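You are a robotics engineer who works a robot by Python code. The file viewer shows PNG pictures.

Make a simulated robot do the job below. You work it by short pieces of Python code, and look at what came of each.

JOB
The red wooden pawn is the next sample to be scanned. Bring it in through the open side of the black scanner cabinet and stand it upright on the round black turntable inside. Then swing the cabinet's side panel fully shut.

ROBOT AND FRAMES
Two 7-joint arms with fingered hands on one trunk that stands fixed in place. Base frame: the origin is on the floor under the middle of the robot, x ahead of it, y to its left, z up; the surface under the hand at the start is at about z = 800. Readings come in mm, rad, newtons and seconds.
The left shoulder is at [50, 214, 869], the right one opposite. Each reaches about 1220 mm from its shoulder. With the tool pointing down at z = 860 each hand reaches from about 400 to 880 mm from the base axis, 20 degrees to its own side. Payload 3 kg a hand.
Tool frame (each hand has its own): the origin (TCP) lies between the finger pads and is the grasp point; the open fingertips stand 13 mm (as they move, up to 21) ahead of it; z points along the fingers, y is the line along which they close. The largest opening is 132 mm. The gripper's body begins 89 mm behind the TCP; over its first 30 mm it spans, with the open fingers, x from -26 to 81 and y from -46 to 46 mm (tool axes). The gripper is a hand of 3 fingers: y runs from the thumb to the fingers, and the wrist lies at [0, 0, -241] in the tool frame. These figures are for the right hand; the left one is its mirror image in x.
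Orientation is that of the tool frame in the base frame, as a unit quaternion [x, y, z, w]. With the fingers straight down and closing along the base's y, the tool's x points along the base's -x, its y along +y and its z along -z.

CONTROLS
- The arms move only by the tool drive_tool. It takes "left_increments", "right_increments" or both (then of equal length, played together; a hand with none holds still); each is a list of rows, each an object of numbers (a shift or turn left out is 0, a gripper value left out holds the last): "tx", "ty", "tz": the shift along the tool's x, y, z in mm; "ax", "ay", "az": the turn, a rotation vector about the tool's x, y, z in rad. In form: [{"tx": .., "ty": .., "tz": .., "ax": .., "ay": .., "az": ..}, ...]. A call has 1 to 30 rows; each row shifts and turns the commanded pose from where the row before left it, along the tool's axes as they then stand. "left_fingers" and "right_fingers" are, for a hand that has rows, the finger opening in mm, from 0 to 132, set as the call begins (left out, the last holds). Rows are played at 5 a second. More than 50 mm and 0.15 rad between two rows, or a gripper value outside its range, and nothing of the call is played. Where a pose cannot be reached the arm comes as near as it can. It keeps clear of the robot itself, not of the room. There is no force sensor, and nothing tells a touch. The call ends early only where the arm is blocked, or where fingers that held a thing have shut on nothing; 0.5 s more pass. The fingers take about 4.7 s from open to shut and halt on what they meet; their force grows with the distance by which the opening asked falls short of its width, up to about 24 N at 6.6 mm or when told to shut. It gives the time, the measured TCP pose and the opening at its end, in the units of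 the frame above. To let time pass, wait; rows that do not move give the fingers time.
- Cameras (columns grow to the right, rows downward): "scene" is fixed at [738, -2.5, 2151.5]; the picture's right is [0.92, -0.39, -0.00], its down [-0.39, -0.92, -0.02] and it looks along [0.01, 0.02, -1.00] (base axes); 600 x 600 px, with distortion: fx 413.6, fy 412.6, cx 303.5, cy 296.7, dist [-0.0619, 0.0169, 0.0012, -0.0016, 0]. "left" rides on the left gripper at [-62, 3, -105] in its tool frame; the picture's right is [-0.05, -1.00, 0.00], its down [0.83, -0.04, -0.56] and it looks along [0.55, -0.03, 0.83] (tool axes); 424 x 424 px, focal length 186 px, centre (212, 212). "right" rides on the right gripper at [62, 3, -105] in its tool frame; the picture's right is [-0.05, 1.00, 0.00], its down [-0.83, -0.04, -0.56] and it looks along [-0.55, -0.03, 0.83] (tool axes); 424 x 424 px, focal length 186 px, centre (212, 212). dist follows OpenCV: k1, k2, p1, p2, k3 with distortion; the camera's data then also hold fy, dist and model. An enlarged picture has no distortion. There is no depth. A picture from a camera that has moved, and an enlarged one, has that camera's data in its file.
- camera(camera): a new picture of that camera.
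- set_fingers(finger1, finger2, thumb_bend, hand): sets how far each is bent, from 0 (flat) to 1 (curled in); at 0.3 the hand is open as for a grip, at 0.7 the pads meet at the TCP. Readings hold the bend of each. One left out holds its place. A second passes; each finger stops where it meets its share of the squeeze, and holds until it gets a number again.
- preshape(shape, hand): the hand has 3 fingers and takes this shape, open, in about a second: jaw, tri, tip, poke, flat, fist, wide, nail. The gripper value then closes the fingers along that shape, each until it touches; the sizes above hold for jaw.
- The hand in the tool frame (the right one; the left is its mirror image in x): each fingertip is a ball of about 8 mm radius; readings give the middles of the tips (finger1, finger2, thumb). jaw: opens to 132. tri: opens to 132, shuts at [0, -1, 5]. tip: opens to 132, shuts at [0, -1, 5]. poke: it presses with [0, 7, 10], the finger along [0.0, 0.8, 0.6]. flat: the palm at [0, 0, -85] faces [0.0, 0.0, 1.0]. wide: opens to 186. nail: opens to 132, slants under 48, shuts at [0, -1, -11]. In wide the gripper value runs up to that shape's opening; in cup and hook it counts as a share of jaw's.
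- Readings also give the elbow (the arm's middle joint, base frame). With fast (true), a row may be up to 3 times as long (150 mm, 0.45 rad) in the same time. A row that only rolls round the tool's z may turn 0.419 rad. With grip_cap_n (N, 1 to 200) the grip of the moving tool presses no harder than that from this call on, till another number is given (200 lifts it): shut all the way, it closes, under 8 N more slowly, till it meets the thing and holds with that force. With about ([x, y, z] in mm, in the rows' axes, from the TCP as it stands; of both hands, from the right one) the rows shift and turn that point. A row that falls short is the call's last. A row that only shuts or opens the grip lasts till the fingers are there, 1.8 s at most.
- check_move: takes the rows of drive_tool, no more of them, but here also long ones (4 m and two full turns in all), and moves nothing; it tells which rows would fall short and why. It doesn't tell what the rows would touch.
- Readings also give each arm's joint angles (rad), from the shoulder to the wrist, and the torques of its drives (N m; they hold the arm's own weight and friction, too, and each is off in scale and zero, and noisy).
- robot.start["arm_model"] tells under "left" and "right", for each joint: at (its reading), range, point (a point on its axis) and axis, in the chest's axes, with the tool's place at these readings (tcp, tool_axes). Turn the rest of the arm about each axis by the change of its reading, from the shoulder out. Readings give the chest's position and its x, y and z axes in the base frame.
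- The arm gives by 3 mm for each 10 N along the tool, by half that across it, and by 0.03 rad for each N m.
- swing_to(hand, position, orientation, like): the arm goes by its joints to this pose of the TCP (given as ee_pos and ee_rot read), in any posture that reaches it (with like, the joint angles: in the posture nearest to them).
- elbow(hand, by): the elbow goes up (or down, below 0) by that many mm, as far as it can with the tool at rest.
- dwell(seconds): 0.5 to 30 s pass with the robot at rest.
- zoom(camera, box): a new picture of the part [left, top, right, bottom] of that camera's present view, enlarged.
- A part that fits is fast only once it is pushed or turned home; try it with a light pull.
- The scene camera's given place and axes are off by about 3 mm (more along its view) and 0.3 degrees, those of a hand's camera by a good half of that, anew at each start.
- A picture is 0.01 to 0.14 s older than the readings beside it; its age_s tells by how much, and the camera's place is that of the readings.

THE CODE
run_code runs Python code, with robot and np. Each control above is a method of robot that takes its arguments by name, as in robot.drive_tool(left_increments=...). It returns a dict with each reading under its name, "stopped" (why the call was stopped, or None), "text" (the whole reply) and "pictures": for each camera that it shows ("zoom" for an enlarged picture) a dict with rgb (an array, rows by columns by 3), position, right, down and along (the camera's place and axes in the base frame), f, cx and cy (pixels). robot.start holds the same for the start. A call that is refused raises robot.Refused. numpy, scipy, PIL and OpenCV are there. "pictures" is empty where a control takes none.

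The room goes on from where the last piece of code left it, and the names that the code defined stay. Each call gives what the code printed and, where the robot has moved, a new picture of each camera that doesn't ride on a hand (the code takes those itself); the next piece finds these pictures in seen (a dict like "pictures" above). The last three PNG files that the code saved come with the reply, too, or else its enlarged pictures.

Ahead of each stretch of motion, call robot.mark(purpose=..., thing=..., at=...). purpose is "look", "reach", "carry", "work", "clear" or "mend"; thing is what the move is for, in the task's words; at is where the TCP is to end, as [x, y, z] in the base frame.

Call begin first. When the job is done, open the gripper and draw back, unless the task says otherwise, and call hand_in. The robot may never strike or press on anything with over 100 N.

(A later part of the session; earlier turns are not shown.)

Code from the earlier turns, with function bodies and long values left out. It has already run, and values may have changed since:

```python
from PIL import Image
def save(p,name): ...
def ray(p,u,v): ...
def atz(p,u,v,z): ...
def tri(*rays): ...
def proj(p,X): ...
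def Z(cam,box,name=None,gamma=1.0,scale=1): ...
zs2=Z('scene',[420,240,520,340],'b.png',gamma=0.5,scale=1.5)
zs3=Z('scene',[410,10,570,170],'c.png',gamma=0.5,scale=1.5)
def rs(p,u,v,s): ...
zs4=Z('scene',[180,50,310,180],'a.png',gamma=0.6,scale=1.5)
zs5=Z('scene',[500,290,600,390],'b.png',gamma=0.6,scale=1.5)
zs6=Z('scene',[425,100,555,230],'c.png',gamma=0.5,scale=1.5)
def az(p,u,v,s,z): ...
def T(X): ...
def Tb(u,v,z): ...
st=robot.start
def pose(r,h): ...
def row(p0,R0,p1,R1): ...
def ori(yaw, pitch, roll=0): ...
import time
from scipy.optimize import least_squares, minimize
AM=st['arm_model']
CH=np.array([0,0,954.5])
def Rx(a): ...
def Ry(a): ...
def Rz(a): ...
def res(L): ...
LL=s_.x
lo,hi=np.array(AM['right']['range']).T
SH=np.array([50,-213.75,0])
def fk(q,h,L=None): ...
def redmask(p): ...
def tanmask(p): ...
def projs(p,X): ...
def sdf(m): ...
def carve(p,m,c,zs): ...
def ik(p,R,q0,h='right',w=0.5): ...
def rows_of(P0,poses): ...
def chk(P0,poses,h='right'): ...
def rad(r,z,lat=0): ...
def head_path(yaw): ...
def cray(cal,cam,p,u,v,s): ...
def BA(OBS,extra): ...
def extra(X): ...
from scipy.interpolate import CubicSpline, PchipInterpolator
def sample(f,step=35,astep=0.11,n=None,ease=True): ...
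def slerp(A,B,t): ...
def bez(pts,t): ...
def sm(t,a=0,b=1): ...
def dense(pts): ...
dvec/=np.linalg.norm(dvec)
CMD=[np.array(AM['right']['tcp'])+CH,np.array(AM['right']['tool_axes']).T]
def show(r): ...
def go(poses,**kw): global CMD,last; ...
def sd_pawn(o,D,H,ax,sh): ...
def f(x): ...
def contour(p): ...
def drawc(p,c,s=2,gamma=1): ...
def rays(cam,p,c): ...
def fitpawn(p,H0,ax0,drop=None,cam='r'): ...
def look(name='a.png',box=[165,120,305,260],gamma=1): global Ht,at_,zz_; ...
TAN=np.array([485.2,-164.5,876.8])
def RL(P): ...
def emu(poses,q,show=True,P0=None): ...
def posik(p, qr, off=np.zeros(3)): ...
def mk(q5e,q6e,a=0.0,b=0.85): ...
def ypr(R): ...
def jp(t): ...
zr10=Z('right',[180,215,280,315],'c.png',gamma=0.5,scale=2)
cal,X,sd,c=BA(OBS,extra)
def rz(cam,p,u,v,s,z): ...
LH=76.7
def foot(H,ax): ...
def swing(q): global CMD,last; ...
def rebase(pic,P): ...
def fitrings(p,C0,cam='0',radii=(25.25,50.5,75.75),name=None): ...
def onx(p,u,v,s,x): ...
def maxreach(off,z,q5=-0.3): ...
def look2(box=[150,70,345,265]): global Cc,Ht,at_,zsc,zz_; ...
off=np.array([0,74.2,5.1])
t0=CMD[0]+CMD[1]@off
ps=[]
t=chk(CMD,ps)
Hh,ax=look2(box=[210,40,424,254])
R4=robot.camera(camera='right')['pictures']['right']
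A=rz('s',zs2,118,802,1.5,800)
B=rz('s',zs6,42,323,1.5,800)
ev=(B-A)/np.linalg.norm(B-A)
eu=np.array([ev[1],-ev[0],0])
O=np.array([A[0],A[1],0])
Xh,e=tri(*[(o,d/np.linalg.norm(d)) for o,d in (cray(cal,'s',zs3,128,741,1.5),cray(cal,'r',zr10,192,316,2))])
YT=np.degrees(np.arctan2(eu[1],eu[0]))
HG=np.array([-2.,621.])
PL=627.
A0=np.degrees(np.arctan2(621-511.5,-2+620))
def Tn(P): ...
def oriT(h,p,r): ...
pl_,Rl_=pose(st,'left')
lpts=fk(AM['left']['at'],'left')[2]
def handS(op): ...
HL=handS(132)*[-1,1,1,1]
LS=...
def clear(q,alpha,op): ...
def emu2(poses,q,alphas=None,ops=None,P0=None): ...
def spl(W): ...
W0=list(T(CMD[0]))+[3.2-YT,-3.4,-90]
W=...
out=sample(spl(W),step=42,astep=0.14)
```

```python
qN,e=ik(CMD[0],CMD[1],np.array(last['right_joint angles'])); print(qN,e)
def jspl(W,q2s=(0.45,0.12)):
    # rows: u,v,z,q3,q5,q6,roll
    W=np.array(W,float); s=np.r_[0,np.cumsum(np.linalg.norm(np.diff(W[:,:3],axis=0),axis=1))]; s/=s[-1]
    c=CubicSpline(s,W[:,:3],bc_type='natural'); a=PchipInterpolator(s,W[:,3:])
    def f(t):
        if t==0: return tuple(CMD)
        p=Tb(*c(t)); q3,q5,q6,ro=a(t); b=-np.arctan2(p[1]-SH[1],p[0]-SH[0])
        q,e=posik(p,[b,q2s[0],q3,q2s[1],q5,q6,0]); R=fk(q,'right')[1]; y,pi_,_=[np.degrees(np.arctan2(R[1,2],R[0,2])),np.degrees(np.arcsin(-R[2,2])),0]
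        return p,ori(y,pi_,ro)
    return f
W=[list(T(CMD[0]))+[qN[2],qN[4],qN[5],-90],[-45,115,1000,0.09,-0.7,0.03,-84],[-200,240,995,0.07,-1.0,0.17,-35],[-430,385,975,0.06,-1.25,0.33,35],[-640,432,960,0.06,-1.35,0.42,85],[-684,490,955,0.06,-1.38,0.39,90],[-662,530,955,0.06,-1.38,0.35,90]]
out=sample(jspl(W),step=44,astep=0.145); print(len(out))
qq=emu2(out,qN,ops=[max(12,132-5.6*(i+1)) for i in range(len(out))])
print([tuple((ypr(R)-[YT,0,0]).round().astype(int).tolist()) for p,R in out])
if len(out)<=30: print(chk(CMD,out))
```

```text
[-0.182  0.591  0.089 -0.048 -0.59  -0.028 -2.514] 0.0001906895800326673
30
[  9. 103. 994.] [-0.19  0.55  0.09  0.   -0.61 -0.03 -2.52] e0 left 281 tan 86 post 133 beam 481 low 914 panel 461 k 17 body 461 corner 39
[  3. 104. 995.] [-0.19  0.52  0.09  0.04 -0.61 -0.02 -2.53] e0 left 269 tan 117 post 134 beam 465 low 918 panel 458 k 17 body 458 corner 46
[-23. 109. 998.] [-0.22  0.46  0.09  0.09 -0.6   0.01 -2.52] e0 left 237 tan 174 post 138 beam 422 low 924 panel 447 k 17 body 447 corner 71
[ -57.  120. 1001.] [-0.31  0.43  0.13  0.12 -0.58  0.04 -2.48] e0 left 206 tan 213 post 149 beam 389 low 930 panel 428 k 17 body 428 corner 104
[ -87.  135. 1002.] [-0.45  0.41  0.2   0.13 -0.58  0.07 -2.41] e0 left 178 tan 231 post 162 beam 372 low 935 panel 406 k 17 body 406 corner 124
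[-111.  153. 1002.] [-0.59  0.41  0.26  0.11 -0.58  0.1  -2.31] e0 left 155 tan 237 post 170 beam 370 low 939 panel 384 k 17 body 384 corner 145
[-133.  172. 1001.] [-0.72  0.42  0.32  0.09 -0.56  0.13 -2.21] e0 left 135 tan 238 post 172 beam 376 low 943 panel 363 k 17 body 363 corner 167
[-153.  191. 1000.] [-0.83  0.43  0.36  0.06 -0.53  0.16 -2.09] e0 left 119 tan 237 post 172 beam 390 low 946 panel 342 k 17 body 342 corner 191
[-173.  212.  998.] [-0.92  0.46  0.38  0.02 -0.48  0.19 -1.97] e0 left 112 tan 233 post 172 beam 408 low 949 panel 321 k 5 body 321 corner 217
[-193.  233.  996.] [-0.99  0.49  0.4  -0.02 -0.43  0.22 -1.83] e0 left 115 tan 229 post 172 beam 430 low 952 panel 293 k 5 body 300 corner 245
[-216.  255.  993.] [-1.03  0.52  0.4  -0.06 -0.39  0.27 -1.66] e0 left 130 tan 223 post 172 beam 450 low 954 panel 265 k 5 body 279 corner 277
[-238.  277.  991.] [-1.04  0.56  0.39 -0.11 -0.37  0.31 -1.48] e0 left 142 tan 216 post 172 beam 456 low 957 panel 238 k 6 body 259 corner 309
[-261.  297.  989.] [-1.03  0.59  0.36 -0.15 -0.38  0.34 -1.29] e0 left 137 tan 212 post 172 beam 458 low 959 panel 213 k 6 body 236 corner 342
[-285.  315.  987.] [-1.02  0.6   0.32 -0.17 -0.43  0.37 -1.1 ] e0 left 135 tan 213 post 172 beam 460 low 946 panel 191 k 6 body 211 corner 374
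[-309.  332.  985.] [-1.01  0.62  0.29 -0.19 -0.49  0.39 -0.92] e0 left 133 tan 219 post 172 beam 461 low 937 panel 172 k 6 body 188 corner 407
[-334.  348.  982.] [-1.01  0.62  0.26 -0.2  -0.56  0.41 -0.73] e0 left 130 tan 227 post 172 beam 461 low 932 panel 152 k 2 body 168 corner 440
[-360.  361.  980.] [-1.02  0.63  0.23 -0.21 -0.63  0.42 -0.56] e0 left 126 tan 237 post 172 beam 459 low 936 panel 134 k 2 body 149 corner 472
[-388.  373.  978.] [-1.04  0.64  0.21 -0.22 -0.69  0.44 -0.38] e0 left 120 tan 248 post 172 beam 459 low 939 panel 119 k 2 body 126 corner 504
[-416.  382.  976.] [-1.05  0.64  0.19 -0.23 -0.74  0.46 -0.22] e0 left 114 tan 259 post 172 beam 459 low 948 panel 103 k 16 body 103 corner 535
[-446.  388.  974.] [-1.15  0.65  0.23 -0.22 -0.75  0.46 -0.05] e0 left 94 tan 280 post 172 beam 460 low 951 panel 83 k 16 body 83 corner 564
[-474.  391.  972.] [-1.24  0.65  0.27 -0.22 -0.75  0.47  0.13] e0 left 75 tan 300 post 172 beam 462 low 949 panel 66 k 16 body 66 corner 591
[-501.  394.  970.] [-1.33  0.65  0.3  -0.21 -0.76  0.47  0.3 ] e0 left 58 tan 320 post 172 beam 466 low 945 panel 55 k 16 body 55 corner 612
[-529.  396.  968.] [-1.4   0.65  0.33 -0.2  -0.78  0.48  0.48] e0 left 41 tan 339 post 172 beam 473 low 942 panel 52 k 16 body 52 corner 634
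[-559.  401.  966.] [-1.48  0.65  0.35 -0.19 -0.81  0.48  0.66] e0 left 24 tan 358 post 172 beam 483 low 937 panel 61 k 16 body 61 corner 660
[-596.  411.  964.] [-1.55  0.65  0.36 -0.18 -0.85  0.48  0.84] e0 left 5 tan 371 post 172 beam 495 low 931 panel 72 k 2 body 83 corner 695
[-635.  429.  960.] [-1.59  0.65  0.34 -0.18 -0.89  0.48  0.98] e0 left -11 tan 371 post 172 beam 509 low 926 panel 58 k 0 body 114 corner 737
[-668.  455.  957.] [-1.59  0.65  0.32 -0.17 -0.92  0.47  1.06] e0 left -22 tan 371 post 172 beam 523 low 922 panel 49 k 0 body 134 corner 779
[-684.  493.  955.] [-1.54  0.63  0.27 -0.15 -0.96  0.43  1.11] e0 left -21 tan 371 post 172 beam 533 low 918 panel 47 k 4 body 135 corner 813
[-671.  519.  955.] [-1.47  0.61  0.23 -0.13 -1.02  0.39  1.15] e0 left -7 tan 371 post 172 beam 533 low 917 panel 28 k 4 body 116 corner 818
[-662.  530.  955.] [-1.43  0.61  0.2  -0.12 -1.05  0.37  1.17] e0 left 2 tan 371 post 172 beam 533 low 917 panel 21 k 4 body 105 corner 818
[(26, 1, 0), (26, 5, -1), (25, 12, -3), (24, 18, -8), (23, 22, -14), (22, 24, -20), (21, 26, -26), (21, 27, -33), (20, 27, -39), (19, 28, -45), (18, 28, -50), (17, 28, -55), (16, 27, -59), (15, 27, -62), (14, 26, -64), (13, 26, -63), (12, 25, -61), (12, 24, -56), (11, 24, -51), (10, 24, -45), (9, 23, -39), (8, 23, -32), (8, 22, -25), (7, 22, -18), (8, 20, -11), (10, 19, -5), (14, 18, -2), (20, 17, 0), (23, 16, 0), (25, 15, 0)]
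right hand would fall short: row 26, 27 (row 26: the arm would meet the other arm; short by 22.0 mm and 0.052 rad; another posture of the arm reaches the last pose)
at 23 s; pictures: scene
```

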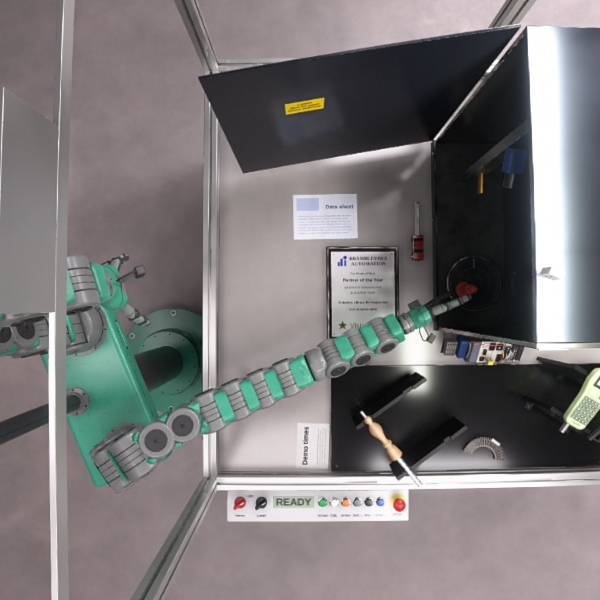

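```python
def fkJ(q):
    z0,d,a1,a2,a3,a4,a5=LL; p=np.array([50,-213.75,z0])+CH; R=Rz(-q[0]); ax=[(0,np.array([0,0,-1.]),p)]
    for j,M,col,ls in ((1,Ry(q[1]),1,(d,d,a1)),(2,Rx(q[2]),0,(d,a2)),(3,Ry(q[3]),1,(d,d,d,a3)),(4,Rz(q[4]),2,(a4,)),(5,Ry(q[5]),1,(d,d,a5))):
        for l in ls: ax.append((j,R[:,col],p)); R=R@M; p=p+R[:,2]*l
    ax.append((6,R[:,2],p)); R=R@Rz(q[6]+np.pi/2)
    A_=np.array([a for _,a,_ in ax]); V=np.cross(A_,p-np.array([o for _,_,o in ax])); J=np.zeros((7,6)); np.add.at(J,[j for j,_,_ in ax],np.c_[V,300*A_])
    return p,R,J.T
def track(poses,q,P0,n=3):
    Q=[]; pp=P0
    for p,R in poses:
        for t in list(np.arange(1,n+1)/n)+[1]:
            a,B,J=fkJ(q); Rt=pp[1]*(1-t)+R*t; M=Rt@B.T
            e=np.r_[pp[0]+(p-pp[0])*t-a,150*np.array([M[2,1]-M[1,2],M[0,2]-M[2,0],M[1,0]-M[0,1]])]
            dq=J.T@np.linalg.solve(J@J.T+100*np.eye(6),e); m=np.abs(dq).max(); q=q+dq*min(1,0.08/max(m,1e-9))
        pp=(p,R); Q.append(q)
    return np.array(Q)
OP=14
_H=handS(OP); FS=np.concatenate([np.linspace(_H[4*k+i],_H[4*k+i+1],10) for k in range(3) for i in range(3)])
def touch(alpha,R,z,s_in=40,extra=0):
    a=np.radians(alpha); e=np.array([np.cos(a),np.sin(a)]); n=np.array([-e[1],e[0]]); S=FS[:,:3]@R.T; S=np.c_[S@eu,S@ev]
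    s=s_in+S@e; k=s>-FS[:,3]; d=(np.sqrt(FS[k,3]**2-np.minimum(s[k],0)**2)-S[k]@n).max()+2.5+extra
    return Tb(*(HG-(PL-s_in)*e+n*d),z)
def build(x,n1=22,n2=18):
    h=x[:8]; pi_=x[8:16]; z=x[16:20]*5; w=x[20:]*5
    Rh=oriT(h[4],pi_[4],-90); ph=touch(A0,Rh,z[1],extra=12); th=T(ph); hd=np.array([np.cos(np.radians(h[4])),np.sin(np.radians(h[4]))])
    W=[W0,[-50,112+w[0],1000,h[0],pi_[0],-90],[-230,220+w[1],z[0],h[1],pi_[1],-90],[-450,340+w[2],z[1],h[2],pi_[2],-90],[-640,440,z[1],h[3],pi_[3],-90],[-675,492,z[1],(h[3]+h[4])/2,(pi_[3]+pi_[4])/2,-90],[-660,530,z[1],h[4],pi_[4],-90]]
    f1=spl(W); g=PchipInterpolator([A0,35,62,90],np.c_[h[4:],pi_[4:],[z[1],z[2],(z[2]+z[3])/2,z[3]]])
    def f2(al,extra=0): hh,pp,zz=g(min(al,90)); R=oriT(hh,pp,-90); return touch(al,R,zz,extra=extra),R
    return f1,(ph,Rh),f2
def cost(x,verbose=False):
    f1,hk,f2=build(x); als=np.linspace(A0,90,17); P=[f1(t) for t in np.r_[0.004,0.012,0.03,np.linspace(0.06,1,19)]]+[hk]+[f2(a) for a in als]; al=[A0]*23+list(als)
    Q=track(P,qN,CMD); c=0
    c+=3000*(np.maximum(0,Q[3:]-hi+0.15*hi)**2+np.maximum(0,lo-Q[3:]-0.1*lo)**2).sum()
    c+=3*np.linalg.norm(np.diff(np.r_[[qN],Q],axis=0)*[2,3,2,4,1,3,1],axis=1).sum()+3*(Q[:,2]**2).sum()
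    c+=4*sum(np.linalg.norm(a[1]-b[1]) for a,b in zip(P,P[1:]))+0.02*sum(np.linalg.norm(a[0]-b[0]) for a,b in zip(P,P[1:]))
    for i in range(3,len(P),1):
        k=clear(Q[i],al[i],OP)
        c+=0.03*(max(0,55-k['left'])**2+max(0,60-k['tan'])**2+max(0,70-k['post'])**2+max(0,900-k['low'])**2+max(0,(45 if i<22 else 25)-k['body'])**2)
    return c
x0=np.array([24,22,22,32,38,34,26,22, 18,30,30,28,24,30,32,20, 198,193,194,198, 0,0,0.])
t=time.time(); print(cost(x0),time.time()-t)
rng=np.random.default_rng(0); mu=x0.copy(); sg=np.ones(len(x0))*4; bestx=(cost(x0),x0); t=time.time()
def es(T_):
    global mu,sg,bestx
    t=time.time()
    while time.time()-t<T_:
        Xs=mu+sg*rng.standard_normal((24,len(mu))); cs=np.array([cost(x) for x in Xs]); o=np.argsort(cs)[:6]
        sg=0.85*sg+0.15*np.sqrt(((Xs[o]-mu)**2).mean(0)); mu=Xs[o].mean(0)
        if cs[o[0]]<bestx[0]: bestx=(cs[o[0]],Xs[o[0]])
    print(bestx,cost(mu),sg.mean())
es(45)
```

```text
13453.55664906797 0.09728312492370605
(np.float64(200.7167673641612), array([ 25.847,  22.114,  13.006,  25.732,  45.188,  31.656,  31.103,
        19.936,  19.741,  37.453,  32.579,  26.177,  12.788,  27.201,
        33.19 ,  21.023, 193.76 , 190.819, 185.678, 195.625,   5.631,
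        -3.206,   6.682])) 217.64334863769076 2.6080055070325514
at 23 s; pictures: none, as the robot has not moved
```

```python
es(50)
f1,hk,f2=build(bestx[1])
def f1e(t): return tuple(CMD) if t==0 else f1(t)
out=sample(f1e,step=44,astep=0.11); print(len(out))
qq=emu2(out+[hk],qN,ops=[max(OP,132-5.6*(i+1)) for i in range(len(out)+1)])
als=np.linspace(A0,90,17); print()
emu2([f2(a) for a in als],qq,alphas=als,P0=hk)
print(chk(CMD,out+[hk]+[f2(a) for a in (30,50,70,90)][:29-len(out)]))
```

```text
(np.float64(163.88445315020036), array([ 23.905,  20.552,  10.054,  12.994,  37.384,  29.831,  24.268,
        19.083,  21.17 ,  31.736,  32.831,  25.773,   9.765,  24.793,
        33.277,  23.784, 192.119, 190.68 , 185.068, 187.134,   5.85 ,
         3.868,   4.775])) 164.1851096342681 1.7244861867473547
26
[  6. 105. 994.] [-0.25  0.57  0.13 -0.01 -0.59 -0.04 -2.52] e0 left 279 tan 71 post 141 beam 487 low 915 panel 458 k 17 body 458 corner 41
[ -2. 111. 996.] [-0.28  0.53  0.14  0.03 -0.61 -0.03 -2.53] e0 left 261 tan 107 post 144 beam 471 low 919 panel 451 k 17 body 451 corner 50
[-14. 119. 997.] [-0.22  0.49  0.09  0.06 -0.62  0.01 -2.54] e0 left 248 tan 146 post 137 beam 446 low 923 panel 440 k 17 body 440 corner 62
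[-28. 128. 999.] [-0.06  0.48 -0.04  0.06 -0.53  0.07 -2.58] e0 left 255 tan 165 post 114 beam 433 low 929 panel 427 k 17 body 427 corner 76
[ -52.  142. 1000.] [-0.02  0.47 -0.09  0.05 -0.43  0.13 -2.64] e0 left 245 tan 178 post 107 beam 425 low 934 panel 406 k 17 body 406 corner 101
[-90. 164. 996.] [-0.08  0.43 -0.09  0.09 -0.52  0.14 -2.51] e0 left 210 tan 210 post 118 beam 395 low 934 panel 376 k 17 body 376 corner 143
[-128.  184.  988.] [-0.12  0.41 -0.1   0.12 -0.6   0.15 -2.38] e0 left 181 tan 235 post 123 beam 371 low 929 panel 348 k 17 body 348 corner 185
[-165.  204.  978.] [-0.12  0.39 -0.14  0.15 -0.66  0.16 -2.23] e0 left 155 tan 253 post 124 beam 354 low 922 panel 321 k 17 body 321 corner 227
[-203.  224.  967.] [-0.11  0.38 -0.19  0.16 -0.71  0.17 -2.09] e0 left 131 tan 266 post 123 beam 344 low 914 panel 293 k 17 body 293 corner 270
[-240.  245.  959.] [-0.1   0.38 -0.24  0.17 -0.74  0.19 -1.97] e0 left 106 tan 274 post 121 beam 340 low 908 panel 264 k 17 body 264 corner 314
[-277.  268.  954.] [-0.11  0.38 -0.29  0.16 -0.75  0.22 -1.88] e0 left 81 tan 276 post 122 beam 343 low 906 panel 232 k 17 body 232 corner 357
[-314.  292.  951.] [-0.13  0.38 -0.32  0.14 -0.74  0.27 -1.82] e0 left 61 tan 273 post 125 beam 351 low 906 panel 198 k 17 body 198 corner 399
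[-351.  315.  951.] [-0.15  0.4  -0.35  0.12 -0.75  0.32 -1.78] e0 left 50 tan 265 post 129 beam 363 low 908 panel 165 k 17 body 165 corner 442
[-389.  336.  952.] [-0.19  0.42 -0.37  0.08 -0.77  0.37 -1.77] e0 left 48 tan 255 post 133 beam 378 low 911 panel 134 k 17 body 134 corner 484
[-428.  355.  953.] [-0.22  0.44 -0.39  0.05 -0.79  0.41 -1.76] e0 left 53 tan 249 post 138 beam 392 low 915 panel 106 k 17 body 106 corner 527
[-469.  370.  954.] [-0.25  0.45 -0.41  0.04 -0.81  0.44 -1.73] e0 left 57 tan 248 post 142 beam 398 low 918 panel 84 k 17 body 84 corner 569
[-511.  382.  954.] [-0.27  0.45 -0.44  0.03 -0.83  0.46 -1.7 ] e0 left 63 tan 250 post 144 beam 405 low 921 panel 65 k 17 body 65 corner 611
[-553.  395.  954.] [-0.3   0.46 -0.46  0.03 -0.87  0.48 -1.66] e0 left 68 tan 250 post 147 beam 415 low 921 panel 60 k 17 body 60 corner 653
[-594.  411.  954.] [-0.36  0.47 -0.46  0.02 -0.93  0.5  -1.63] e0 left 81 tan 251 post 154 beam 431 low 922 panel 73 k 17 body 73 corner 697
[-631.  433.  953.] [-0.47  0.49 -0.43  0.01 -1.02  0.51 -1.62] e0 left 103 tan 256 post 163 beam 451 low 923 panel 59 k 4 body 98 corner 742
[-661.  460.  953.] [-0.54  0.5  -0.41  0.01 -1.1   0.5  -1.61] e0 left 124 tan 262 post 167 beam 461 low 923 panel 47 k 8 body 121 corner 781
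[-673.  479.  953.] [-0.52  0.49 -0.44  0.03 -1.15  0.47 -1.57] e0 left 130 tan 261 post 166 beam 458 low 919 panel 42 k 8 body 128 corner 801
[-674.  498.  953.] [-0.49  0.49 -0.45  0.05 -1.22  0.43 -1.52] e0 left 134 tan 259 post 164 beam 455 low 916 panel 37 k 8 body 124 corner 806
[-668.  515.  953.] [-0.45  0.49 -0.47  0.06 -1.31  0.39 -1.46] e0 left 137 tan 254 post 161 beam 452 low 913 panel 31 k 0 body 114 corner 799
[-663.  525.  953.] [-0.41  0.49 -0.48  0.07 -1.38  0.36 -1.42] e0 left 137 tan 248 post 158 beam 452 low 911 panel 24 k 0 body 105 corner 793
[-660.  530.  953.] [-0.39  0.49 -0.48  0.07 -1.42  0.35 -1.4 ] e0 left 137 tan 244 post 156 beam 453 low 910 panel 22 k 0 body 101 corner 789
[-591.  580.  953.] [-0.73  0.55 -0.19 -0.01 -1.42  0.29 -1.65] e0 left 144 tan 262 post 172 beam 496 low 910 panel 13 k 2 body 24 corner 757

[-589.  568.  953.] [-0.61  0.54 -0.27  0.02 -1.46  0.3  -1.57] e0 left 160 tan 249 post 170 beam 485 low 910 panel 1 k 2 body 22 corner 748
[-580.  510.  945.] [-0.4   0.45 -0.41  0.12 -1.36  0.3  -1.35] e0 left 99 tan 260 post 157 beam 425 low 905 panel -0 k 2 body 25 corner 713
[-566.  454.  937.] [-0.33  0.38 -0.47  0.19 -1.24  0.27 -1.19] e0 left 70 tan 296 post 151 beam 378 low 900 panel 2 k 2 body 27 corner 676
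[-547.  401.  931.] [-0.31  0.32 -0.5   0.26 -1.16  0.22 -1.07] e0 left 63 tan 328 post 149 beam 351 low 897 panel 3 k 1 body 28 corner 638
[-523.  350.  927.] [-0.28  0.28 -0.52  0.3  -1.12  0.17 -0.98] e0 left 58 tan 348 post 145 beam 336 low 896 panel 1 k 1 body 28 corner 598
[-496.  303.  925.] [-0.23  0.25 -0.55  0.34 -1.11  0.12 -0.91] e0 left 50 tan 333 post 141 beam 329 low 897 panel -0 k 0 body 29 corner 556
[-466.  261.  926.] [-0.17  0.22 -0.57  0.36 -1.11  0.08 -0.87] e0 left 38 tan 300 post 136 beam 323 low 898 panel -0 k 0 body 31 corner 510
[-432.  221.  927.] [-0.09  0.21 -0.59  0.37 -1.11  0.04 -0.85] e0 left 28 tan 276 post 131 beam 316 low 900 panel -0 k 0 body 33 corner 463
[-395.  184.  928.] [ 0.    0.2  -0.59  0.37 -1.14  0.01 -0.87] e0 left 28 tan 253 post 125 beam 307 low 902 panel -0 k 0 body 35 corner 415
[-355.  151.  929.] [ 0.09  0.2  -0.57  0.36 -1.17 -0.01 -0.9 ] e0 left 40 tan 237 post 118 beam 295 low 904 panel -0 k 0 body 37 corner 364
[-311.  122.  930.] [ 0.16  0.22 -0.53  0.35 -1.23 -0.01 -0.96] e0 left 68 tan 230 post 110 beam 284 low 905 panel -0 k 0 body 40 corner 312
[-267.   97.  931.] [ 0.21  0.24 -0.47  0.34 -1.3  -0.   -1.03] e0 left 106 tan 229 post 101 beam 278 low 906 panel 0 k 8 body 45 corner 262
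[-221.   76.  932.] [ 0.22  0.27 -0.4   0.32 -1.38  0.01 -1.11] e0 left 148 tan 232 post 93 beam 281 low 907 panel 0 k 8 body 51 corner 212
[-174.   59.  933.] [ 0.19  0.3  -0.3   0.3  -1.45  0.03 -1.22] e0 left 188 tan 238 post 88 beam 294 low 907 panel 0 k 8 body 58 corner 162
[-125.   47.  934.] [ 0.11  0.34 -0.18  0.27 -1.51  0.04 -1.36] e0 left 221 tan 243 post 93 beam 317 low 907 panel 0 k 8 body 64 corner 111
[-74.  38. 935.] [-0.06  0.38 -0.01  0.22 -1.34  0.04 -1.75] e0 left 237 tan 238 post 114 beam 352 low 907 panel 0 k 8 body 71 corner 62
[-23.  34. 936.] [ 0.08  0.44 -0.08  0.13 -0.7   0.06 -2.35] e0 left 275 tan 199 post 91 beam 405 low 906 panel 0 k 8 body 78 corner 14
every row is in reach
at 23 s; pictures: scene
```

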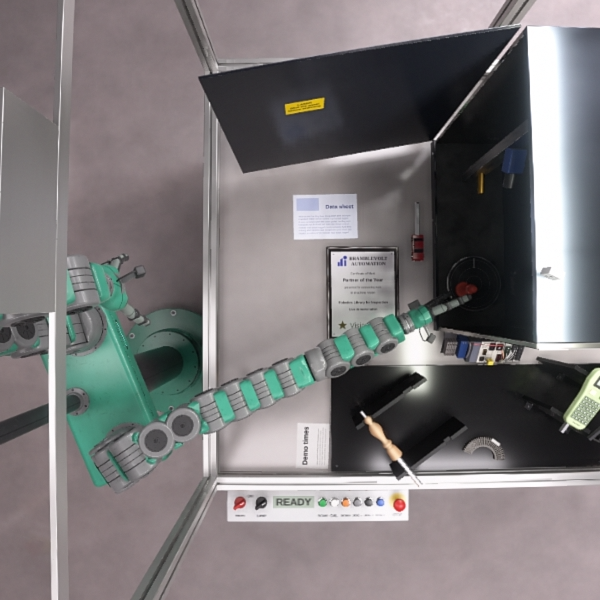

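```python
def postureA(u,v,z,q3,q5,q6):
    q,e=posik(Tb(u,v,z),[-0.6,0.42,q3,0.13,q5,q6,-2])
    q[6]=least_squares(lambda x:fk(np.r_[q[:6],x],'right')[1][2,0],[-2.0]).x[0]; return q
def build(x,qA=None):
    h=x[:5]; pi_=x[5:10]; z=x[10:13]*5
    if qA is None: qA=postureA(-400,300+x[13]*5,x[14]*5,x[15]/100,x[16]/40,x[17]/100)
    pA,RA,_=fk(qA,'right'); y=ypr(RA)
    Rh=oriT(h[1],pi_[1],-90); ph=touch(A0,Rh,z[0],extra=12)
    W=[list(T(pA))+[y[0]-YT,y[1],-90-y[2]],[-630,432,z[0],h[0],pi_[0],-90],[-672,490,z[0],(h[0]+h[1])/2,(pi_[0]+pi_[1])/2,-90],[-658,532,z[0],h[1],pi_[1],-90]]
    f1=spl(W); g=PchipInterpolator([A0,35,62,90],np.c_[h[1:],pi_[1:],[z[0],z[1],(z[1]+z[2])/2,z[2]]])
    def f2(al,extra=0): hh,pp,zz=g(min(al,90)); R=oriT(hh,pp,-90); return touch(al,R,zz,extra=extra),R
    return qA,(pA,RA),f1,(ph,Rh),f2
QA=None
def cost(x):
    qA,PA,f1,hk,f2=build(x,QA); als=np.linspace(A0,90,17); P=[f1(t) for t in np.linspace(0.1,1,9)]+[hk]+[f2(a) for a in als]; al=[A0]*10+list(als)
    Q=track(P,qA,PA,n=2); Q2=track(P,qA+np.array([0.02,0,-0.02,0,-0.04,0,0.05]),PA,n=2); c=5*np.abs(Q-Q2)[:,:4].sum(1).max()**2
    c+=3000*(np.maximum(0,Q-0.85*hi)**2+np.maximum(0,0.9*lo-Q)**2).sum()
    c+=3*np.linalg.norm(np.diff(np.r_[[qN],[qA],Q],axis=0)*[2,3,2,4,1,3,1],axis=1).sum()+5*(Q[:,2]**2).sum()
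    c+=6*sum(np.linalg.norm(a[1]-b[1]) for a,b in zip([PA]+P,P))+0.02*sum(np.linalg.norm(a[0]-b[0]) for a,b in zip(P,P[1:]))+0.05*np.abs(np.diff([p[2] for p,_ in [CMD,PA]+P])).sum()
    for i,(q,a) in enumerate(zip([qN+(qA-qN)*0.85,qA]+list(Q),[A0]*2+al)):
        k=clear(q,a,OP)
        c+=0.03*(max(0,60-k['left'])**2+max(0,60-k['tan'])**2+max(0,90-k['post'])**2+max(0,890-k['low'])**2+max(0,(45 if i<11 else 25)-k['body'])**2)
    return c
x0=np.array([22,37,28,20,16, 22,14,28,36,26, 190,188,190, 2,192,5,-48,30.]); mu=x0.copy(); sg=np.ones(len(x0))*4; bestx=(cost(x0),x0); print(bestx[0])
es(100)
qA,PA,f1,hk,f2=build(bestx[1]); print(qA)
for t in np.linspace(0,1,9):
    q=qN+(qA-qN)*t; print(T(fk(q,'right')[0]).round(),' '.join('%s %.0f'%kv for kv in clear(q,A0,132).items()))
out=sample(f1,step=40,astep=0.11); qq=emu2(out+[hk],qA,P0=PA); print(); emu2([f2(a) for a in als],qq,alphas=als,P0=hk)
```

```text
1285.4966528173456
(np.float64(99.40954633326076), array([  9.524,  32.74 ,  21.772,  20.209,  31.652,   4.935,  10.863,
        -2.43 ,  23.968,  47.722, 195.945, 188.506, 184.098,  15.375,
       196.733,  -7.365, -53.725,  37.964])) 102.05668069384075 1.5517083003873666
[-0.729  0.458 -0.074  0.098 -1.343  0.38  -1.472]
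[ 10. 103. 994.] left 281 tan 46 post 132 beam 491 low 912 panel 462 k 17 body 462 corner 37
[-27. 172. 959.] left 279 tan 65 post 141 beam 490 low 876 panel 388 k 17 body 388 corner 87
[-74. 230. 932.] left 247 tan 95 post 149 beam 486 low 849 panel 322 k 17 body 322 corner 158
[-125.  276.  912.] left 213 tan 129 post 156 beam 480 low 831 panel 263 k 17 body 263 corner 230
[-179.  312.  904.] left 177 tan 165 post 162 beam 470 low 824 panel 213 k 17 body 213 corner 300
[-234.  337.  906.] left 142 tan 200 post 166 beam 457 low 827 panel 170 k 17 body 170 corner 367
[-289.  355.  920.] left 110 tan 234 post 169 beam 441 low 842 panel 135 k 17 body 135 corner 426
[-344.  368.  946.] left 86 tan 265 post 171 beam 427 low 867 panel 106 k 17 body 106 corner 471
[-400.  377.  984.] left 74 tan 291 post 172 beam 413 low 902 panel 82 k 17 body 82 corner 518
[-412.  377.  983.] [-0.72  0.45 -0.09  0.11 -1.37  0.39 -1.41] e0 left 71 tan 295 post 172 beam 409 low 944 panel 79 k 17 body 79 corner 533
[-437.  378.  983.] [-0.72  0.44 -0.12  0.14 -1.41  0.4  -1.32] e0 left 70 tan 300 post 172 beam 404 low 941 panel 74 k 17 body 74 corner 552
[-474.  380.  982.] [-0.71  0.43 -0.17  0.16 -1.43  0.42 -1.22] e0 left 77 tan 307 post 172 beam 401 low 938 panel 66 k 17 body 66 corner 581
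[-510.  384.  981.] [-0.72  0.43 -0.2   0.17 -1.43  0.44 -1.16] e0 left 81 tan 312 post 172 beam 403 low 935 panel 58 k 17 body 58 corner 613
[-546.  392.  981.] [-0.74  0.43 -0.22  0.18 -1.41  0.46 -1.14] e0 left 90 tan 316 post 172 beam 409 low 934 panel 60 k 17 body 60 corner 646
[-581.  404.  980.] [-0.77  0.43 -0.24  0.17 -1.4   0.47 -1.15] e0 left 103 tan 318 post 172 beam 419 low 933 panel 73 k 17 body 73 corner 681
[-613.  421.  980.] [-0.79  0.45 -0.25  0.15 -1.4   0.49 -1.19] e0 left 114 tan 317 post 172 beam 434 low 932 panel 68 k 4 body 92 corner 718
[-643.  442.  980.] [-0.82  0.46 -0.25  0.12 -1.42  0.49 -1.25] e0 left 103 tan 316 post 172 beam 450 low 932 panel 50 k 4 body 114 corner 754
[-665.  468.  980.] [-0.83  0.46 -0.26  0.12 -1.41  0.47 -1.27] e0 left 97 tan 319 post 172 beam 448 low 933 panel 44 k 4 body 134 corner 786
[-672.  492.  980.] [-0.83  0.45 -0.25  0.13 -1.41  0.43 -1.28] e0 left 99 tan 320 post 172 beam 442 low 935 panel 38 k 8 body 131 corner 806
[-667.  513.  980.] [-0.81  0.44 -0.24  0.13 -1.42  0.38 -1.28] e0 left 109 tan 320 post 172 beam 434 low 936 panel 29 k 0 body 117 corner 810
[-661.  526.  980.] [-0.8   0.44 -0.24  0.14 -1.43  0.35 -1.29] e0 left 106 tan 320 post 172 beam 426 low 937 panel 23 k 0 body 106 corner 802
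[-658.  532.  980.] [-0.79  0.44 -0.23  0.14 -1.44  0.33 -1.29] e0 left 101 tan 320 post 172 beam 422 low 937 panel 21 k 0 body 100 corner 798
[-590.  575.  980.] [-0.99  0.56 -0.03 -0.05 -1.26  0.3  -1.84] e2 left 100 tan 305 post 172 beam 508 low 937 panel 10 k 2 body 27 corner 762

[-588.  563.  980.] [-1.17  0.52  0.1   0.01 -1.35  0.27 -1.69] e0 left 86 tan 348 post 172 beam 501 low 937 panel -0 k 2 body 25 corner 755
[-579.  505.  970.] [-1.62  0.55  0.42  0.   -1.45  0.22 -1.56] e0 left 17 tan 371 post 172 beam 534 low 923 panel -0 k 2 body 34 corner 724
[-564.  449.  961.] [-1.84  0.6   0.58 -0.   -1.42  0.21 -1.48] e0 left -10 tan 371 post 172 beam 551 low 910 panel 0 k 2 body 40 corner 690
[-545.  396.  953.] [-1.87  0.48  0.63  0.12 -2.24  0.26 -0.9 ] e0 left 38 tan 371 post 172 beam 508 low 900 panel 1 k 2 body 43 corner 645
[-522.  348.  947.] [-1.7   0.37  0.63  0.24 -2.68  0.37 -0.72] e0 left 106 tan 351 post 172 beam 420 low 893 panel 0 k 0 body 46 corner 599
[-496.  304.  943.] [-1.52  0.32  0.62  0.32 -2.86  0.44 -0.68] e0 left 87 tan 305 post 172 beam 375 low 889 panel 0 k 0 body 51 corner 554
[-467.  262.  940.] [-1.22  0.3   0.51  0.41 -2.86  0.48 -0.63] e0 left 67 tan 272 post 172 beam 334 low 887 panel 0 k 0 body 56 corner 508
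[-434.  222.  937.] [-1.05  0.28  0.47  0.45 -2.86  0.47 -0.64] e0 left 82 tan 243 post 172 beam 309 low 889 panel -0 k 0 body 59 corner 461
[-396.  186.  936.] [-0.93  0.25  0.47  0.46 -2.86  0.42 -0.7 ] e0 left 111 tan 215 post 172 beam 292 low 892 panel -0 k 0 body 59 corner 414
[-356.  152.  934.] [-0.84  0.23  0.48  0.45 -2.82  0.36 -0.8 ] e0 left 139 tan 198 post 170 beam 282 low 897 panel -0 k 0 body 58 corner 365
[-312.  122.  932.] [-0.78  0.23  0.47  0.42 -2.72  0.28 -0.91] e0 left 166 tan 195 post 157 beam 277 low 901 panel -0 k 0 body 56 corner 314
[-267.   97.  930.] [-0.71  0.24  0.44  0.38 -2.57  0.2  -1.03] e0 left 192 tan 204 post 156 beam 276 low 902 panel 0 k 8 body 54 corner 262
[-221.   76.  928.] [-0.58  0.27  0.35  0.34 -2.29  0.12 -1.19] e0 left 207 tan 224 post 160 beam 278 low 903 panel 0 k 8 body 54 corner 212
[-174.   59.  926.] [-0.28  0.31  0.12  0.3  -1.36  0.05 -1.87] e0 left 210 tan 254 post 145 beam 288 low 903 panel 0 k 8 body 52 corner 162
[-125.   47.  924.] [ 0.22  0.36 -0.22  0.2   0.1   0.12 -3.  ] e0 left 249 tan 263 post 74 beam 337 low 902 panel 1 k 8 body 50 corner 111
[-76.  38. 922.] [ 0.45  0.51 -0.32 -0.04 -0.08  0.32 -3.  ] e7 left 283 tan 164 post 24 beam 459 low 900 panel 4 k 8 body 52 corner 66
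[-25.  34. 920.] [ 0.34  0.51 -0.24 -0.04 -0.11  0.32 -3.  ] e56 left 283 tan 153 post 43 beam 462 low 893 panel 34 k 8 body 88 corner 44
at 23 s; pictures: none, as the robot has not moved
```

```python
def track(poses,q,P0,n=3,sv=None):
    Q=[]; pp=P0
    for p,R in poses:
        for t in list(np.arange(1,n+1)/n)+[1]:
            a,B,J=fkJ(q); Rt=pp[1]*(1-t)+R*t; M=Rt@B.T
            e=np.r_[pp[0]+(p-pp[0])*t-a,150*np.array([M[2,1]-M[1,2],M[0,2]-M[2,0],M[1,0]-M[0,1]])]
            dq=J.T@np.linalg.solve(J@J.T+10*np.eye(6),e); m=np.abs(dq).max(); q=q+dq*min(1,0.1/max(m,1e-9))
        pp=(p,R); Q.append(q)
        if sv is not None: sv.append(np.linalg.svd(J,compute_uv=False)[-1])
    return np.array(Q)
def build(x,qA=None):
    h=x[:6]; pi_=x[6:12]; z=x[12:15]*5
    if qA is None: qA=postureA(-120,195,1000,x[15]/100,x[16]/40,x[17]/100)
    pA,RA,_=fk(qA,'right'); y=ypr(RA)
    Rh=oriT(h[2],pi_[2],-90); ph=touch(A0,Rh,z[0],s_in=32,extra=10)
    W=[list(T(pA))+[y[0]-YT,y[1],-90-y[2]],[-400,320+5*x[18],(z[0]+1000)/2,h[0],pi_[0],-90],[-630,432,z[0],h[1],pi_[1],-90],[-668,488,z[0],(h[1]+h[2])/2,(pi_[1]+pi_[2])/2,-90],[-656,528,z[0],h[2],pi_[2],-90]]
    f1=spl(W); g=PchipInterpolator([A0,35,62,90],np.c_[h[2:],pi_[2:],[z[0],z[1],(z[1]+z[2])/2,z[2]],[32,42,45,45]])
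    def f2(al,extra=0): hh,pp,zz,si=g(min(al,90)); R=oriT(hh,pp,-90); return touch(al,R,zz,s_in=si,extra=extra),R
    return qA,(pA,RA),f1,(ph,Rh),f2
def cost(x,v=False):
    qA,PA,f1,hk,f2=build(x,QA); als=np.linspace(A0,90,17); P=[f1(t) for t in np.linspace(1/15,1,15)]+[((f1(1)[0]+hk[0])/2,hk[1]),hk]+[f2(a) for a in als]; al=[A0]*17+list(als)
    sv=[]; Q=track(P,qA,PA,n=3,sv=sv); Q2=track(P,qA+np.array([0.03,0,-0.02,0,-0.04,0,0.05]),PA,n=1); c=30*np.abs(Q-Q2)[:,:4].sum(1).max()**2
    if v: print(np.round(sv))
    c+=0.01*(np.maximum(0,110-np.array(sv))**2).sum()
    c+=3000*(np.maximum(0,Q-0.8*hi)**2+np.maximum(0,0.8*lo-Q)**2).sum()
    c+=3*np.linalg.norm(np.diff(np.r_[[qN],[qA],Q],axis=0)*[2,3,2,4,1,3,1],axis=1).sum()+5*(Q[:,2]**2).sum()
    c+=10*sum(np.linalg.norm(a[1]-b[1]) for a,b in zip([PA]+P,P))+0.02*sum(np.linalg.norm(a[0]-b[0]) for a,b in zip(P,P[1:]))+0.05*np.abs(np.diff([p[2] for p,_ in [CMD,PA]+P])).sum()
    for i,(q,a) in enumerate(zip([qN+(qA-qN)*0.5,qA]+list(Q),[A0]*2+al)):
        k=clear(q,a,132 if i<3 else OP)
        c+=0.03*(max(0,55-k['left'])**2+max(0,60-k['tan'])**2+max(0,90-k['post'])**2+max(0,890-k['low'])**2+max(0,(45 if i<17 else 25)-k['body'])**2)
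    return c
x0=np.array([20,24,42,28,20,14, 25,22,16,28,36,26, 190,188,190, 0,-48,14,4.]); mu=x0.copy(); sg=np.ones(len(x0))*3; bestx=(cost(x0,True),x0); print(bestx[0])
es(150); cost(bestx[1],True)
qA,PA,f1,hk,f2=build(bestx[1]); print(qA)
for t in np.linspace(0,1,7):
    q=qN+(qA-qN)*t; print(T(fk(q,'right')[0]).round(),' '.join('%s %.0f'%kv for kv in clear(q,A0,132).items()))
out=sample(f1,step=40,astep=0.11); qq=emu2(out+[hk],qA,P0=PA); print(); emu2([f2(a) for a in als],qq,alphas=als,P0=hk)
```

```text
[ 38.  45.  53.  60.  66.  73.  80.  87.  95. 102. 109. 115. 117. 109.
  94.  82.  58.  66.  83.  86.  83.  78.  71.  64.  56.  49.  43.  38.
  35.  31.  26.  23.  26.  38.]
1884.9722698455148
(np.float64(183.23858258866272), array([  6.694,  16.654,  42.912,  14.328, -13.515,   0.999,   5.621,
        13.613,   3.576,  14.258,  -1.123,  -0.305, 190.996, 186.675,
       189.901,  -8.61 , -56.334,  14.194,  -4.72 ])) 183.2660925674706 0.8737105473358499
[ 69.  87. 100. 112. 121. 129. 133. 135. 135. 133. 128. 120. 113. 119.
 119. 106.  82.  91. 109. 115. 118. 121. 125. 132. 142. 150. 151. 148.
 144. 137. 127. 115.  99.  74.]
[-0.193  0.419 -0.086  0.144 -1.408  0.142 -1.555]
[ 10. 103. 994.] left 281 tan 46 post 132 beam 491 low 912 panel 462 k 17 body 462 corner 37
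[ -5. 135. 977.] left 281 tan 74 post 132 beam 486 low 894 panel 429 k 17 body 429 corner 53
[-26. 160. 966.] left 265 tan 104 post 133 beam 474 low 883 panel 399 k 17 body 399 corner 81
[-49. 178. 962.] left 241 tan 135 post 133 beam 456 low 880 panel 374 k 17 body 374 corner 112
[-73. 189. 966.] left 216 tan 166 post 133 beam 432 low 885 panel 355 k 17 body 355 corner 143
[-97. 195. 979.] left 190 tan 197 post 133 beam 407 low 898 panel 340 k 17 body 340 corner 172
[-120.  195. 1000.] left 164 tan 227 post 134 beam 379 low 919 panel 330 k 17 body 330 corner 199
[-132.  199.  999.] [-0.14  0.41 -0.14  0.15 -1.46  0.16 -1.45] e0 left 158 tan 231 post 126 beam 375 low 961 panel 322 k 17 body 322 corner 210
[-157.  208.  998.] [-0.08  0.41 -0.22  0.17 -1.49  0.19 -1.31] e0 left 145 tan 236 post 116 beam 371 low 958 panel 306 k 17 body 306 corner 232
[-195.  221.  995.] [-0.04  0.4  -0.3   0.18 -1.5   0.23 -1.2 ] e0 left 122 tan 245 post 111 beam 367 low 953 panel 283 k 17 body 283 corner 266
[-232.  233.  992.] [-0.04  0.39 -0.35  0.19 -1.48  0.27 -1.13] e0 left 99 tan 255 post 112 beam 365 low 949 panel 261 k 17 body 261 corner 302
[-269.  247.  990.] [-0.07  0.39 -0.39  0.2  -1.44  0.3  -1.09] e0 left 80 tan 265 post 115 beam 365 low 945 panel 238 k 17 body 238 corner 338
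[-307.  260.  987.] [-0.1   0.39 -0.42  0.2  -1.41  0.33 -1.07] e0 left 65 tan 273 post 120 beam 366 low 941 panel 217 k 17 body 217 corner 375
[-344.  274.  983.] [-0.13  0.39 -0.44  0.2  -1.37  0.36 -1.06] e0 left 58 tan 277 post 125 beam 369 low 937 panel 195 k 17 body 195 corner 413
[-380.  288.  980.] [-0.17  0.39 -0.46  0.2  -1.33  0.38 -1.06] e0 left 57 tan 279 post 130 beam 374 low 932 panel 174 k 17 body 174 corner 451
[-417.  303.  976.] [-0.2   0.39 -0.47  0.19 -1.29  0.4  -1.07] e0 left 61 tan 280 post 135 beam 379 low 928 panel 153 k 17 body 153 corner 489
[-453.  319.  971.] [-0.24  0.39 -0.48  0.19 -1.24  0.42 -1.09] e0 left 67 tan 282 post 141 beam 383 low 925 panel 132 k 17 body 132 corner 528
[-488.  336.  967.] [-0.28  0.39 -0.49  0.18 -1.2   0.43 -1.12] e0 left 74 tan 285 post 146 beam 387 low 922 panel 111 k 17 body 111 corner 567
[-523.  355.  963.] [-0.32  0.4  -0.49  0.17 -1.16  0.43 -1.16] e0 left 83 tan 286 post 150 beam 392 low 919 panel 94 k 17 body 94 corner 607
[-557.  376.  959.] [-0.36  0.41 -0.49  0.15 -1.13  0.44 -1.21] e0 left 93 tan 286 post 154 beam 398 low 918 panel 87 k 17 body 87 corner 646
[-589.  398.  957.] [-0.4   0.42 -0.49  0.14 -1.13  0.45 -1.26] e0 left 104 tan 283 post 157 beam 407 low 916 panel 90 k 17 body 90 corner 686
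[-620.  423.  955.] [-0.44  0.44 -0.48  0.12 -1.16  0.46 -1.31] e0 left 114 tan 278 post 161 beam 420 low 915 panel 66 k 4 body 104 corner 725
[-648.  450.  955.] [-0.47  0.45 -0.47  0.1  -1.21  0.45 -1.33] e0 left 126 tan 275 post 163 beam 431 low 914 panel 48 k 4 body 124 corner 763
[-664.  472.  955.] [-0.46  0.45 -0.49  0.11 -1.29  0.43 -1.29] e0 left 133 tan 273 post 162 beam 432 low 912 panel 41 k 8 body 132 corner 788
[-668.  493.  955.] [-0.43  0.45 -0.5   0.12 -1.38  0.39 -1.25] e0 left 132 tan 268 post 160 beam 433 low 910 panel 34 k 8 body 126 corner 792
[-663.  512.  955.] [-0.38  0.46 -0.51  0.12 -1.48  0.36 -1.2 ] e0 left 129 tan 259 post 155 beam 434 low 908 panel 23 k 0 body 113 corner 784
[-658.  523.  955.] [-0.33  0.47 -0.52  0.12 -1.57  0.34 -1.16] e0 left 128 tan 251 post 151 beam 436 low 907 panel 18 k 0 body 103 corner 776
[-656.  528.  955.] [-0.31  0.47 -0.53  0.12 -1.62  0.32 -1.14] e0 left 128 tan 246 post 148 beam 438 low 906 panel 16 k 0 body 98 corner 772
[-599.  578.  955.] [-0.53  0.53 -0.32  0.05 -1.71  0.27 -1.33] e0 left 159 tan 237 post 167 beam 481 low 906 panel 11 k 2 body 28 corner 750

[-597.  568.  955.] [-0.47  0.52 -0.35  0.06 -1.71  0.28 -1.29] e0 left 150 tan 233 post 163 beam 474 low 906 panel 1 k 2 body 28 corner 743
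[-585.  508.  948.] [-0.38  0.45 -0.44  0.14 -1.54  0.31 -1.16] e0 left 104 tan 259 post 155 beam 424 low 903 panel 0 k 2 body 33 corner 714
[-568.  450.  942.] [-0.36  0.4  -0.47  0.2  -1.38  0.31 -1.05] e0 left 84 tan 291 post 154 beam 390 low 900 panel 3 k 2 body 36 corner 684
[-546.  396.  938.] [-0.37  0.36 -0.47  0.24 -1.28  0.3  -0.97] e0 left 80 tan 315 post 156 beam 370 low 897 panel 1 k 1 body 37 corner 647
[-521.  348.  934.] [-0.39  0.33 -0.47  0.28 -1.21  0.3  -0.92] e0 left 76 tan 327 post 157 beam 358 low 895 panel -0 k 0 body 41 corner 601
[-494.  304.  933.] [-0.39  0.32 -0.45  0.3  -1.18  0.31 -0.89] e0 left 69 tan 333 post 157 beam 349 low 894 panel -0 k 0 body 48 corner 556
[-463.  262.  934.] [-0.37  0.32 -0.45  0.31 -1.17  0.33 -0.86] e0 left 60 tan 316 post 155 beam 346 low 893 panel -0 k 0 body 57 corner 509
[-429.  223.  935.] [-0.33  0.34 -0.44  0.3  -1.19  0.37 -0.83] e0 left 52 tan 292 post 152 beam 350 low 891 panel -0 k 0 body 68 corner 462
[-392.  188.  937.] [-0.28  0.36 -0.43  0.28 -1.25  0.42 -0.82] e0 left 52 tan 275 post 146 beam 360 low 889 panel -0 k 0 body 79 corner 413
[-352.  155.  939.] [-0.23  0.39 -0.41  0.26 -1.33  0.45 -0.83] e0 left 63 tan 265 post 138 beam 374 low 888 panel -0 k 0 body 88 corner 364
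[-310.  127.  941.] [-0.17  0.41 -0.39  0.25 -1.41  0.47 -0.84] e0 left 82 tan 262 post 131 beam 384 low 888 panel 0 k 0 body 93 corner 314
[-265.  101.  942.] [-0.11  0.41 -0.37  0.25 -1.49  0.45 -0.83] e0 left 101 tan 235 post 122 beam 386 low 889 panel 0 k 0 body 94 corner 264
[-218.   80.  944.] [-0.05  0.42 -0.35  0.23 -1.58  0.43 -0.84] e0 left 130 tan 208 post 112 beam 392 low 891 panel 0 k 0 body 95 corner 212
[-169.   63.  945.] [ 0.01  0.44 -0.32  0.21 -1.68  0.4  -0.87] e0 left 165 tan 184 post 103 beam 403 low 892 panel 0 k 0 body 95 corner 161
[-119.   51.  947.] [ 0.06  0.46 -0.29  0.19 -1.79  0.37 -0.91] e0 left 205 tan 160 post 94 beam 419 low 894 panel 0 k 0 body 95 corner 109
[-69.  43. 948.] [ 0.09  0.48 -0.25  0.15 -1.9   0.32 -0.96] e0 left 246 tan 135 post 87 beam 441 low 896 panel 0 k 0 body 95 corner 58
[-18.  39. 950.] [ 0.1   0.52 -0.19  0.09 -1.98  0.25 -1.04] e0 left 283 tan 105 post 85 beam 466 low 897 panel 0 k 0 body 95 corner 12
at 23 s; pictures: none, as the robot has not moved
```

```python
_clear=clear; STD=np.linspace([745,-375,905],[983,-346,905],12)
def clear(q,alpha,op):
    c=_clear(q,alpha,op); p,R,pts=fk(q,'right'); S=np.r_[dense(pts),[p+R@[50,3,-113]]]
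    c['stand']=np.linalg.norm(S[:,None]-STD[None],axis=2).min()-50-30; return c
robot.mark(purpose='clear',thing='red wooden pawn',at=[float(v) for v in PA[0]])
r=swing(qA)
qA2,e=ik(CMD[0],CMD[1],np.array(last['right_joint angles'])); print(qA2,e)
qq=emu2(out+[hk],qA2,ops=[max(OP,132-5.6*(i+1)) for i in range(len(out)+1)]); print(); emu2([f2(a) for a in als],qq,alphas=als,P0=hk)
print(chk(CMD,out+[hk]+[f2(a) for a in (20,30,40,50,60,70,80,90)]))
```

```text
stopped None t 25.6 pos [1056.3  -19.  1000.7] err [-0.37  -1.264  0.7  ] rot err [ 0.003 -0.002  0.002] open 131.5
 q [-0.185, 0.419, -0.091, 0.145, -1.412, 0.141, -1.546] tau [-0.65, -21.45, 0.02, -6.88, -0.77, -0.13, 0.09]
 tips [[11.5, 74.3, 5.2], [-11.6, 74.3, 4.9], [-0.1, -74.5, 4.6]] bend [0.3, 0.3, 0.3]
[-0.19   0.419 -0.088  0.144 -1.406  0.142 -1.556] 8.348525434071055e-05
[-132.  199.  999.] [-0.14  0.41 -0.14  0.15 -1.46  0.16 -1.45] e0 left 159 tan 231 post 126 beam 375 low 921 panel 322 k 17 body 322 corner 215 stand 248
[-157.  208.  998.] [-0.07  0.41 -0.23  0.17 -1.49  0.19 -1.31] e0 left 145 tan 236 post 116 beam 371 low 921 panel 306 k 17 body 306 corner 235 stand 268
[-195.  221.  995.] [-0.04  0.4  -0.3   0.18 -1.49  0.23 -1.2 ] e0 left 122 tan 245 post 111 beam 367 low 921 panel 283 k 17 body 283 corner 269 stand 299
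[-232.  233.  992.] [-0.04  0.39 -0.36  0.19 -1.47  0.27 -1.13] e0 left 100 tan 254 post 111 beam 365 low 921 panel 261 k 17 body 261 corner 304 stand 330
[-269.  247.  990.] [-0.06  0.39 -0.39  0.19 -1.44  0.3  -1.09] e0 left 80 tan 264 post 115 beam 365 low 921 panel 238 k 17 body 238 corner 341 stand 360
[-307.  260.  987.] [-0.09  0.39 -0.42  0.2  -1.41  0.33 -1.07] e0 left 66 tan 273 post 119 beam 367 low 921 panel 217 k 17 body 217 corner 378 stand 391
[-344.  274.  983.] [-0.13  0.39 -0.44  0.2  -1.37  0.36 -1.06] e0 left 58 tan 276 post 124 beam 370 low 920 panel 195 k 17 body 195 corner 416 stand 422
[-380.  288.  980.] [-0.16  0.39 -0.46  0.2  -1.33  0.38 -1.06] e0 left 57 tan 279 post 130 beam 374 low 918 panel 174 k 17 body 174 corner 454 stand 452
[-417.  303.  976.] [-0.2   0.39 -0.48  0.19 -1.29  0.4  -1.07] e0 left 61 tan 280 post 135 beam 379 low 916 panel 153 k 17 body 153 corner 492 stand 482
[-453.  319.  971.] [-0.24  0.39 -0.49  0.19 -1.24  0.42 -1.1 ] e0 left 67 tan 282 post 140 beam 383 low 913 panel 132 k 17 body 132 corner 531 stand 512
[-488.  336.  967.] [-0.28  0.39 -0.49  0.18 -1.2   0.43 -1.13] e0 left 75 tan 284 post 145 beam 387 low 910 panel 111 k 17 body 111 corner 569 stand 524
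[-523.  355.  963.] [-0.32  0.4  -0.49  0.17 -1.16  0.44 -1.17] e0 left 83 tan 286 post 149 beam 392 low 908 panel 94 k 17 body 94 corner 608 stand 528
[-557.  376.  959.] [-0.35  0.41 -0.49  0.15 -1.13  0.44 -1.21] e0 left 93 tan 285 post 153 beam 398 low 907 panel 87 k 17 body 87 corner 648 stand 532
[-589.  398.  957.] [-0.39  0.42 -0.49  0.13 -1.13  0.45 -1.26] e0 left 104 tan 282 post 157 beam 408 low 907 panel 90 k 17 body 90 corner 687 stand 533
[-620.  423.  955.] [-0.43  0.44 -0.48  0.11 -1.16  0.46 -1.31] e0 left 115 tan 277 post 160 beam 420 low 908 panel 67 k 4 body 104 corner 727 stand 534
[-648.  450.  955.] [-0.47  0.45 -0.47  0.1  -1.22  0.45 -1.33] e0 left 127 tan 274 post 163 beam 432 low 908 panel 50 k 8 body 124 corner 765 stand 536
[-664.  472.  955.] [-0.45  0.45 -0.49  0.11 -1.29  0.43 -1.3 ] e0 left 133 tan 272 post 162 beam 433 low 907 panel 39 k 8 body 132 corner 789 stand 534
[-668.  493.  955.] [-0.42  0.46 -0.5   0.12 -1.38  0.39 -1.25] e0 left 132 tan 267 post 159 beam 433 low 906 panel 33 k 8 body 126 corner 792 stand 528
[-663.  512.  955.] [-0.37  0.46 -0.51  0.12 -1.48  0.36 -1.2 ] e0 left 129 tan 259 post 155 beam 434 low 905 panel 24 k 0 body 113 corner 784 stand 517
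[-658.  523.  955.] [-0.33  0.47 -0.52  0.12 -1.57  0.34 -1.16] e0 left 128 tan 251 post 151 beam 436 low 905 panel 18 k 0 body 103 corner 776 stand 508
[-656.  528.  955.] [-0.31  0.47 -0.53  0.12 -1.62  0.32 -1.14] e0 left 129 tan 246 post 148 beam 439 low 905 panel 17 k 0 body 98 corner 772 stand 502
[-599.  578.  955.] [-0.53  0.53 -0.32  0.05 -1.71  0.27 -1.34] e0 left 159 tan 237 post 167 beam 481 low 906 panel 11 k 2 body 28 corner 750 stand 517

[-597.  568.  955.] [-0.47  0.52 -0.36  0.06 -1.71  0.28 -1.29] e0 left 151 tan 233 post 163 beam 474 low 906 panel 1 k 2 body 28 corner 743 stand 508
[-585.  508.  948.] [-0.37  0.45 -0.44  0.14 -1.54  0.31 -1.16] e0 left 105 tan 259 post 155 beam 424 low 903 panel 0 k 2 body 33 corner 714 stand 515
[-568.  450.  942.] [-0.36  0.4  -0.47  0.2  -1.38  0.31 -1.06] e0 left 84 tan 290 post 154 beam 390 low 900 panel 3 k 2 body 36 corner 684 stand 535
[-546.  396.  938.] [-0.37  0.36 -0.48  0.24 -1.27  0.3  -0.97] e0 left 80 tan 315 post 155 beam 370 low 897 panel 1 k 1 body 37 corner 647 stand 554
[-521.  348.  934.] [-0.39  0.33 -0.47  0.28 -1.21  0.3  -0.92] e0 left 76 tan 327 post 157 beam 358 low 895 panel -0 k 0 body 41 corner 601 stand 542
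[-494.  304.  933.] [-0.39  0.32 -0.46  0.3  -1.18  0.31 -0.89] e0 left 69 tan 333 post 157 beam 349 low 894 panel -0 k 0 body 48 corner 556 stand 502
[-463.  262.  934.] [-0.37  0.32 -0.45  0.31 -1.17  0.33 -0.86] e0 left 60 tan 316 post 155 beam 346 low 893 panel -0 k 0 body 57 corner 509 stand 464
[-429.  223.  935.] [-0.33  0.34 -0.44  0.3  -1.19  0.37 -0.83] e0 left 53 tan 292 post 151 beam 351 low 891 panel -0 k 0 body 68 corner 462 stand 417
[-392.  188.  937.] [-0.28  0.36 -0.43  0.28 -1.25  0.42 -0.82] e0 left 52 tan 275 post 145 beam 361 low 889 panel -0 k 0 body 79 corner 413 stand 367
[-352.  155.  939.] [-0.22  0.39 -0.41  0.26 -1.33  0.45 -0.83] e0 left 63 tan 265 post 138 beam 374 low 888 panel -0 k 0 body 88 corner 364 stand 320
[-310.  127.  941.] [-0.17  0.41 -0.39  0.25 -1.41  0.47 -0.84] e0 left 82 tan 262 post 130 beam 384 low 888 panel 0 k 0 body 93 corner 314 stand 274
[-265.  101.  942.] [-0.11  0.41 -0.37  0.25 -1.49  0.45 -0.83] e0 left 102 tan 234 post 121 beam 386 low 889 panel 0 k 0 body 94 corner 264 stand 230
[-218.   80.  944.] [-0.05  0.42 -0.35  0.23 -1.58  0.43 -0.85] e0 left 130 tan 208 post 112 beam 392 low 891 panel 0 k 0 body 95 corner 212 stand 189
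[-169.   63.  945.] [ 0.01  0.44 -0.32  0.21 -1.68  0.4  -0.87] e0 left 165 tan 184 post 102 beam 403 low 892 panel 0 k 0 body 95 corner 161 stand 151
[-119.   51.  947.] [ 0.06  0.46 -0.29  0.19 -1.79  0.37 -0.91] e0 left 205 tan 160 post 94 beam 419 low 894 panel 0 k 0 body 95 corner 109 stand 120
[-69.  43. 948.] [ 0.1   0.48 -0.25  0.15 -1.89  0.32 -0.97] e0 left 246 tan 135 post 86 beam 441 low 896 panel 0 k 0 body 95 corner 58 stand 104
[-18.  39. 950.] [ 0.1   0.52 -0.19  0.09 -1.98  0.25 -1.04] e0 left 283 tan 105 post 85 beam 466 low 897 panel 0 k 0 body 95 corner 12 stand 68
every row is in reach
at 26 s; pictures: scene
```

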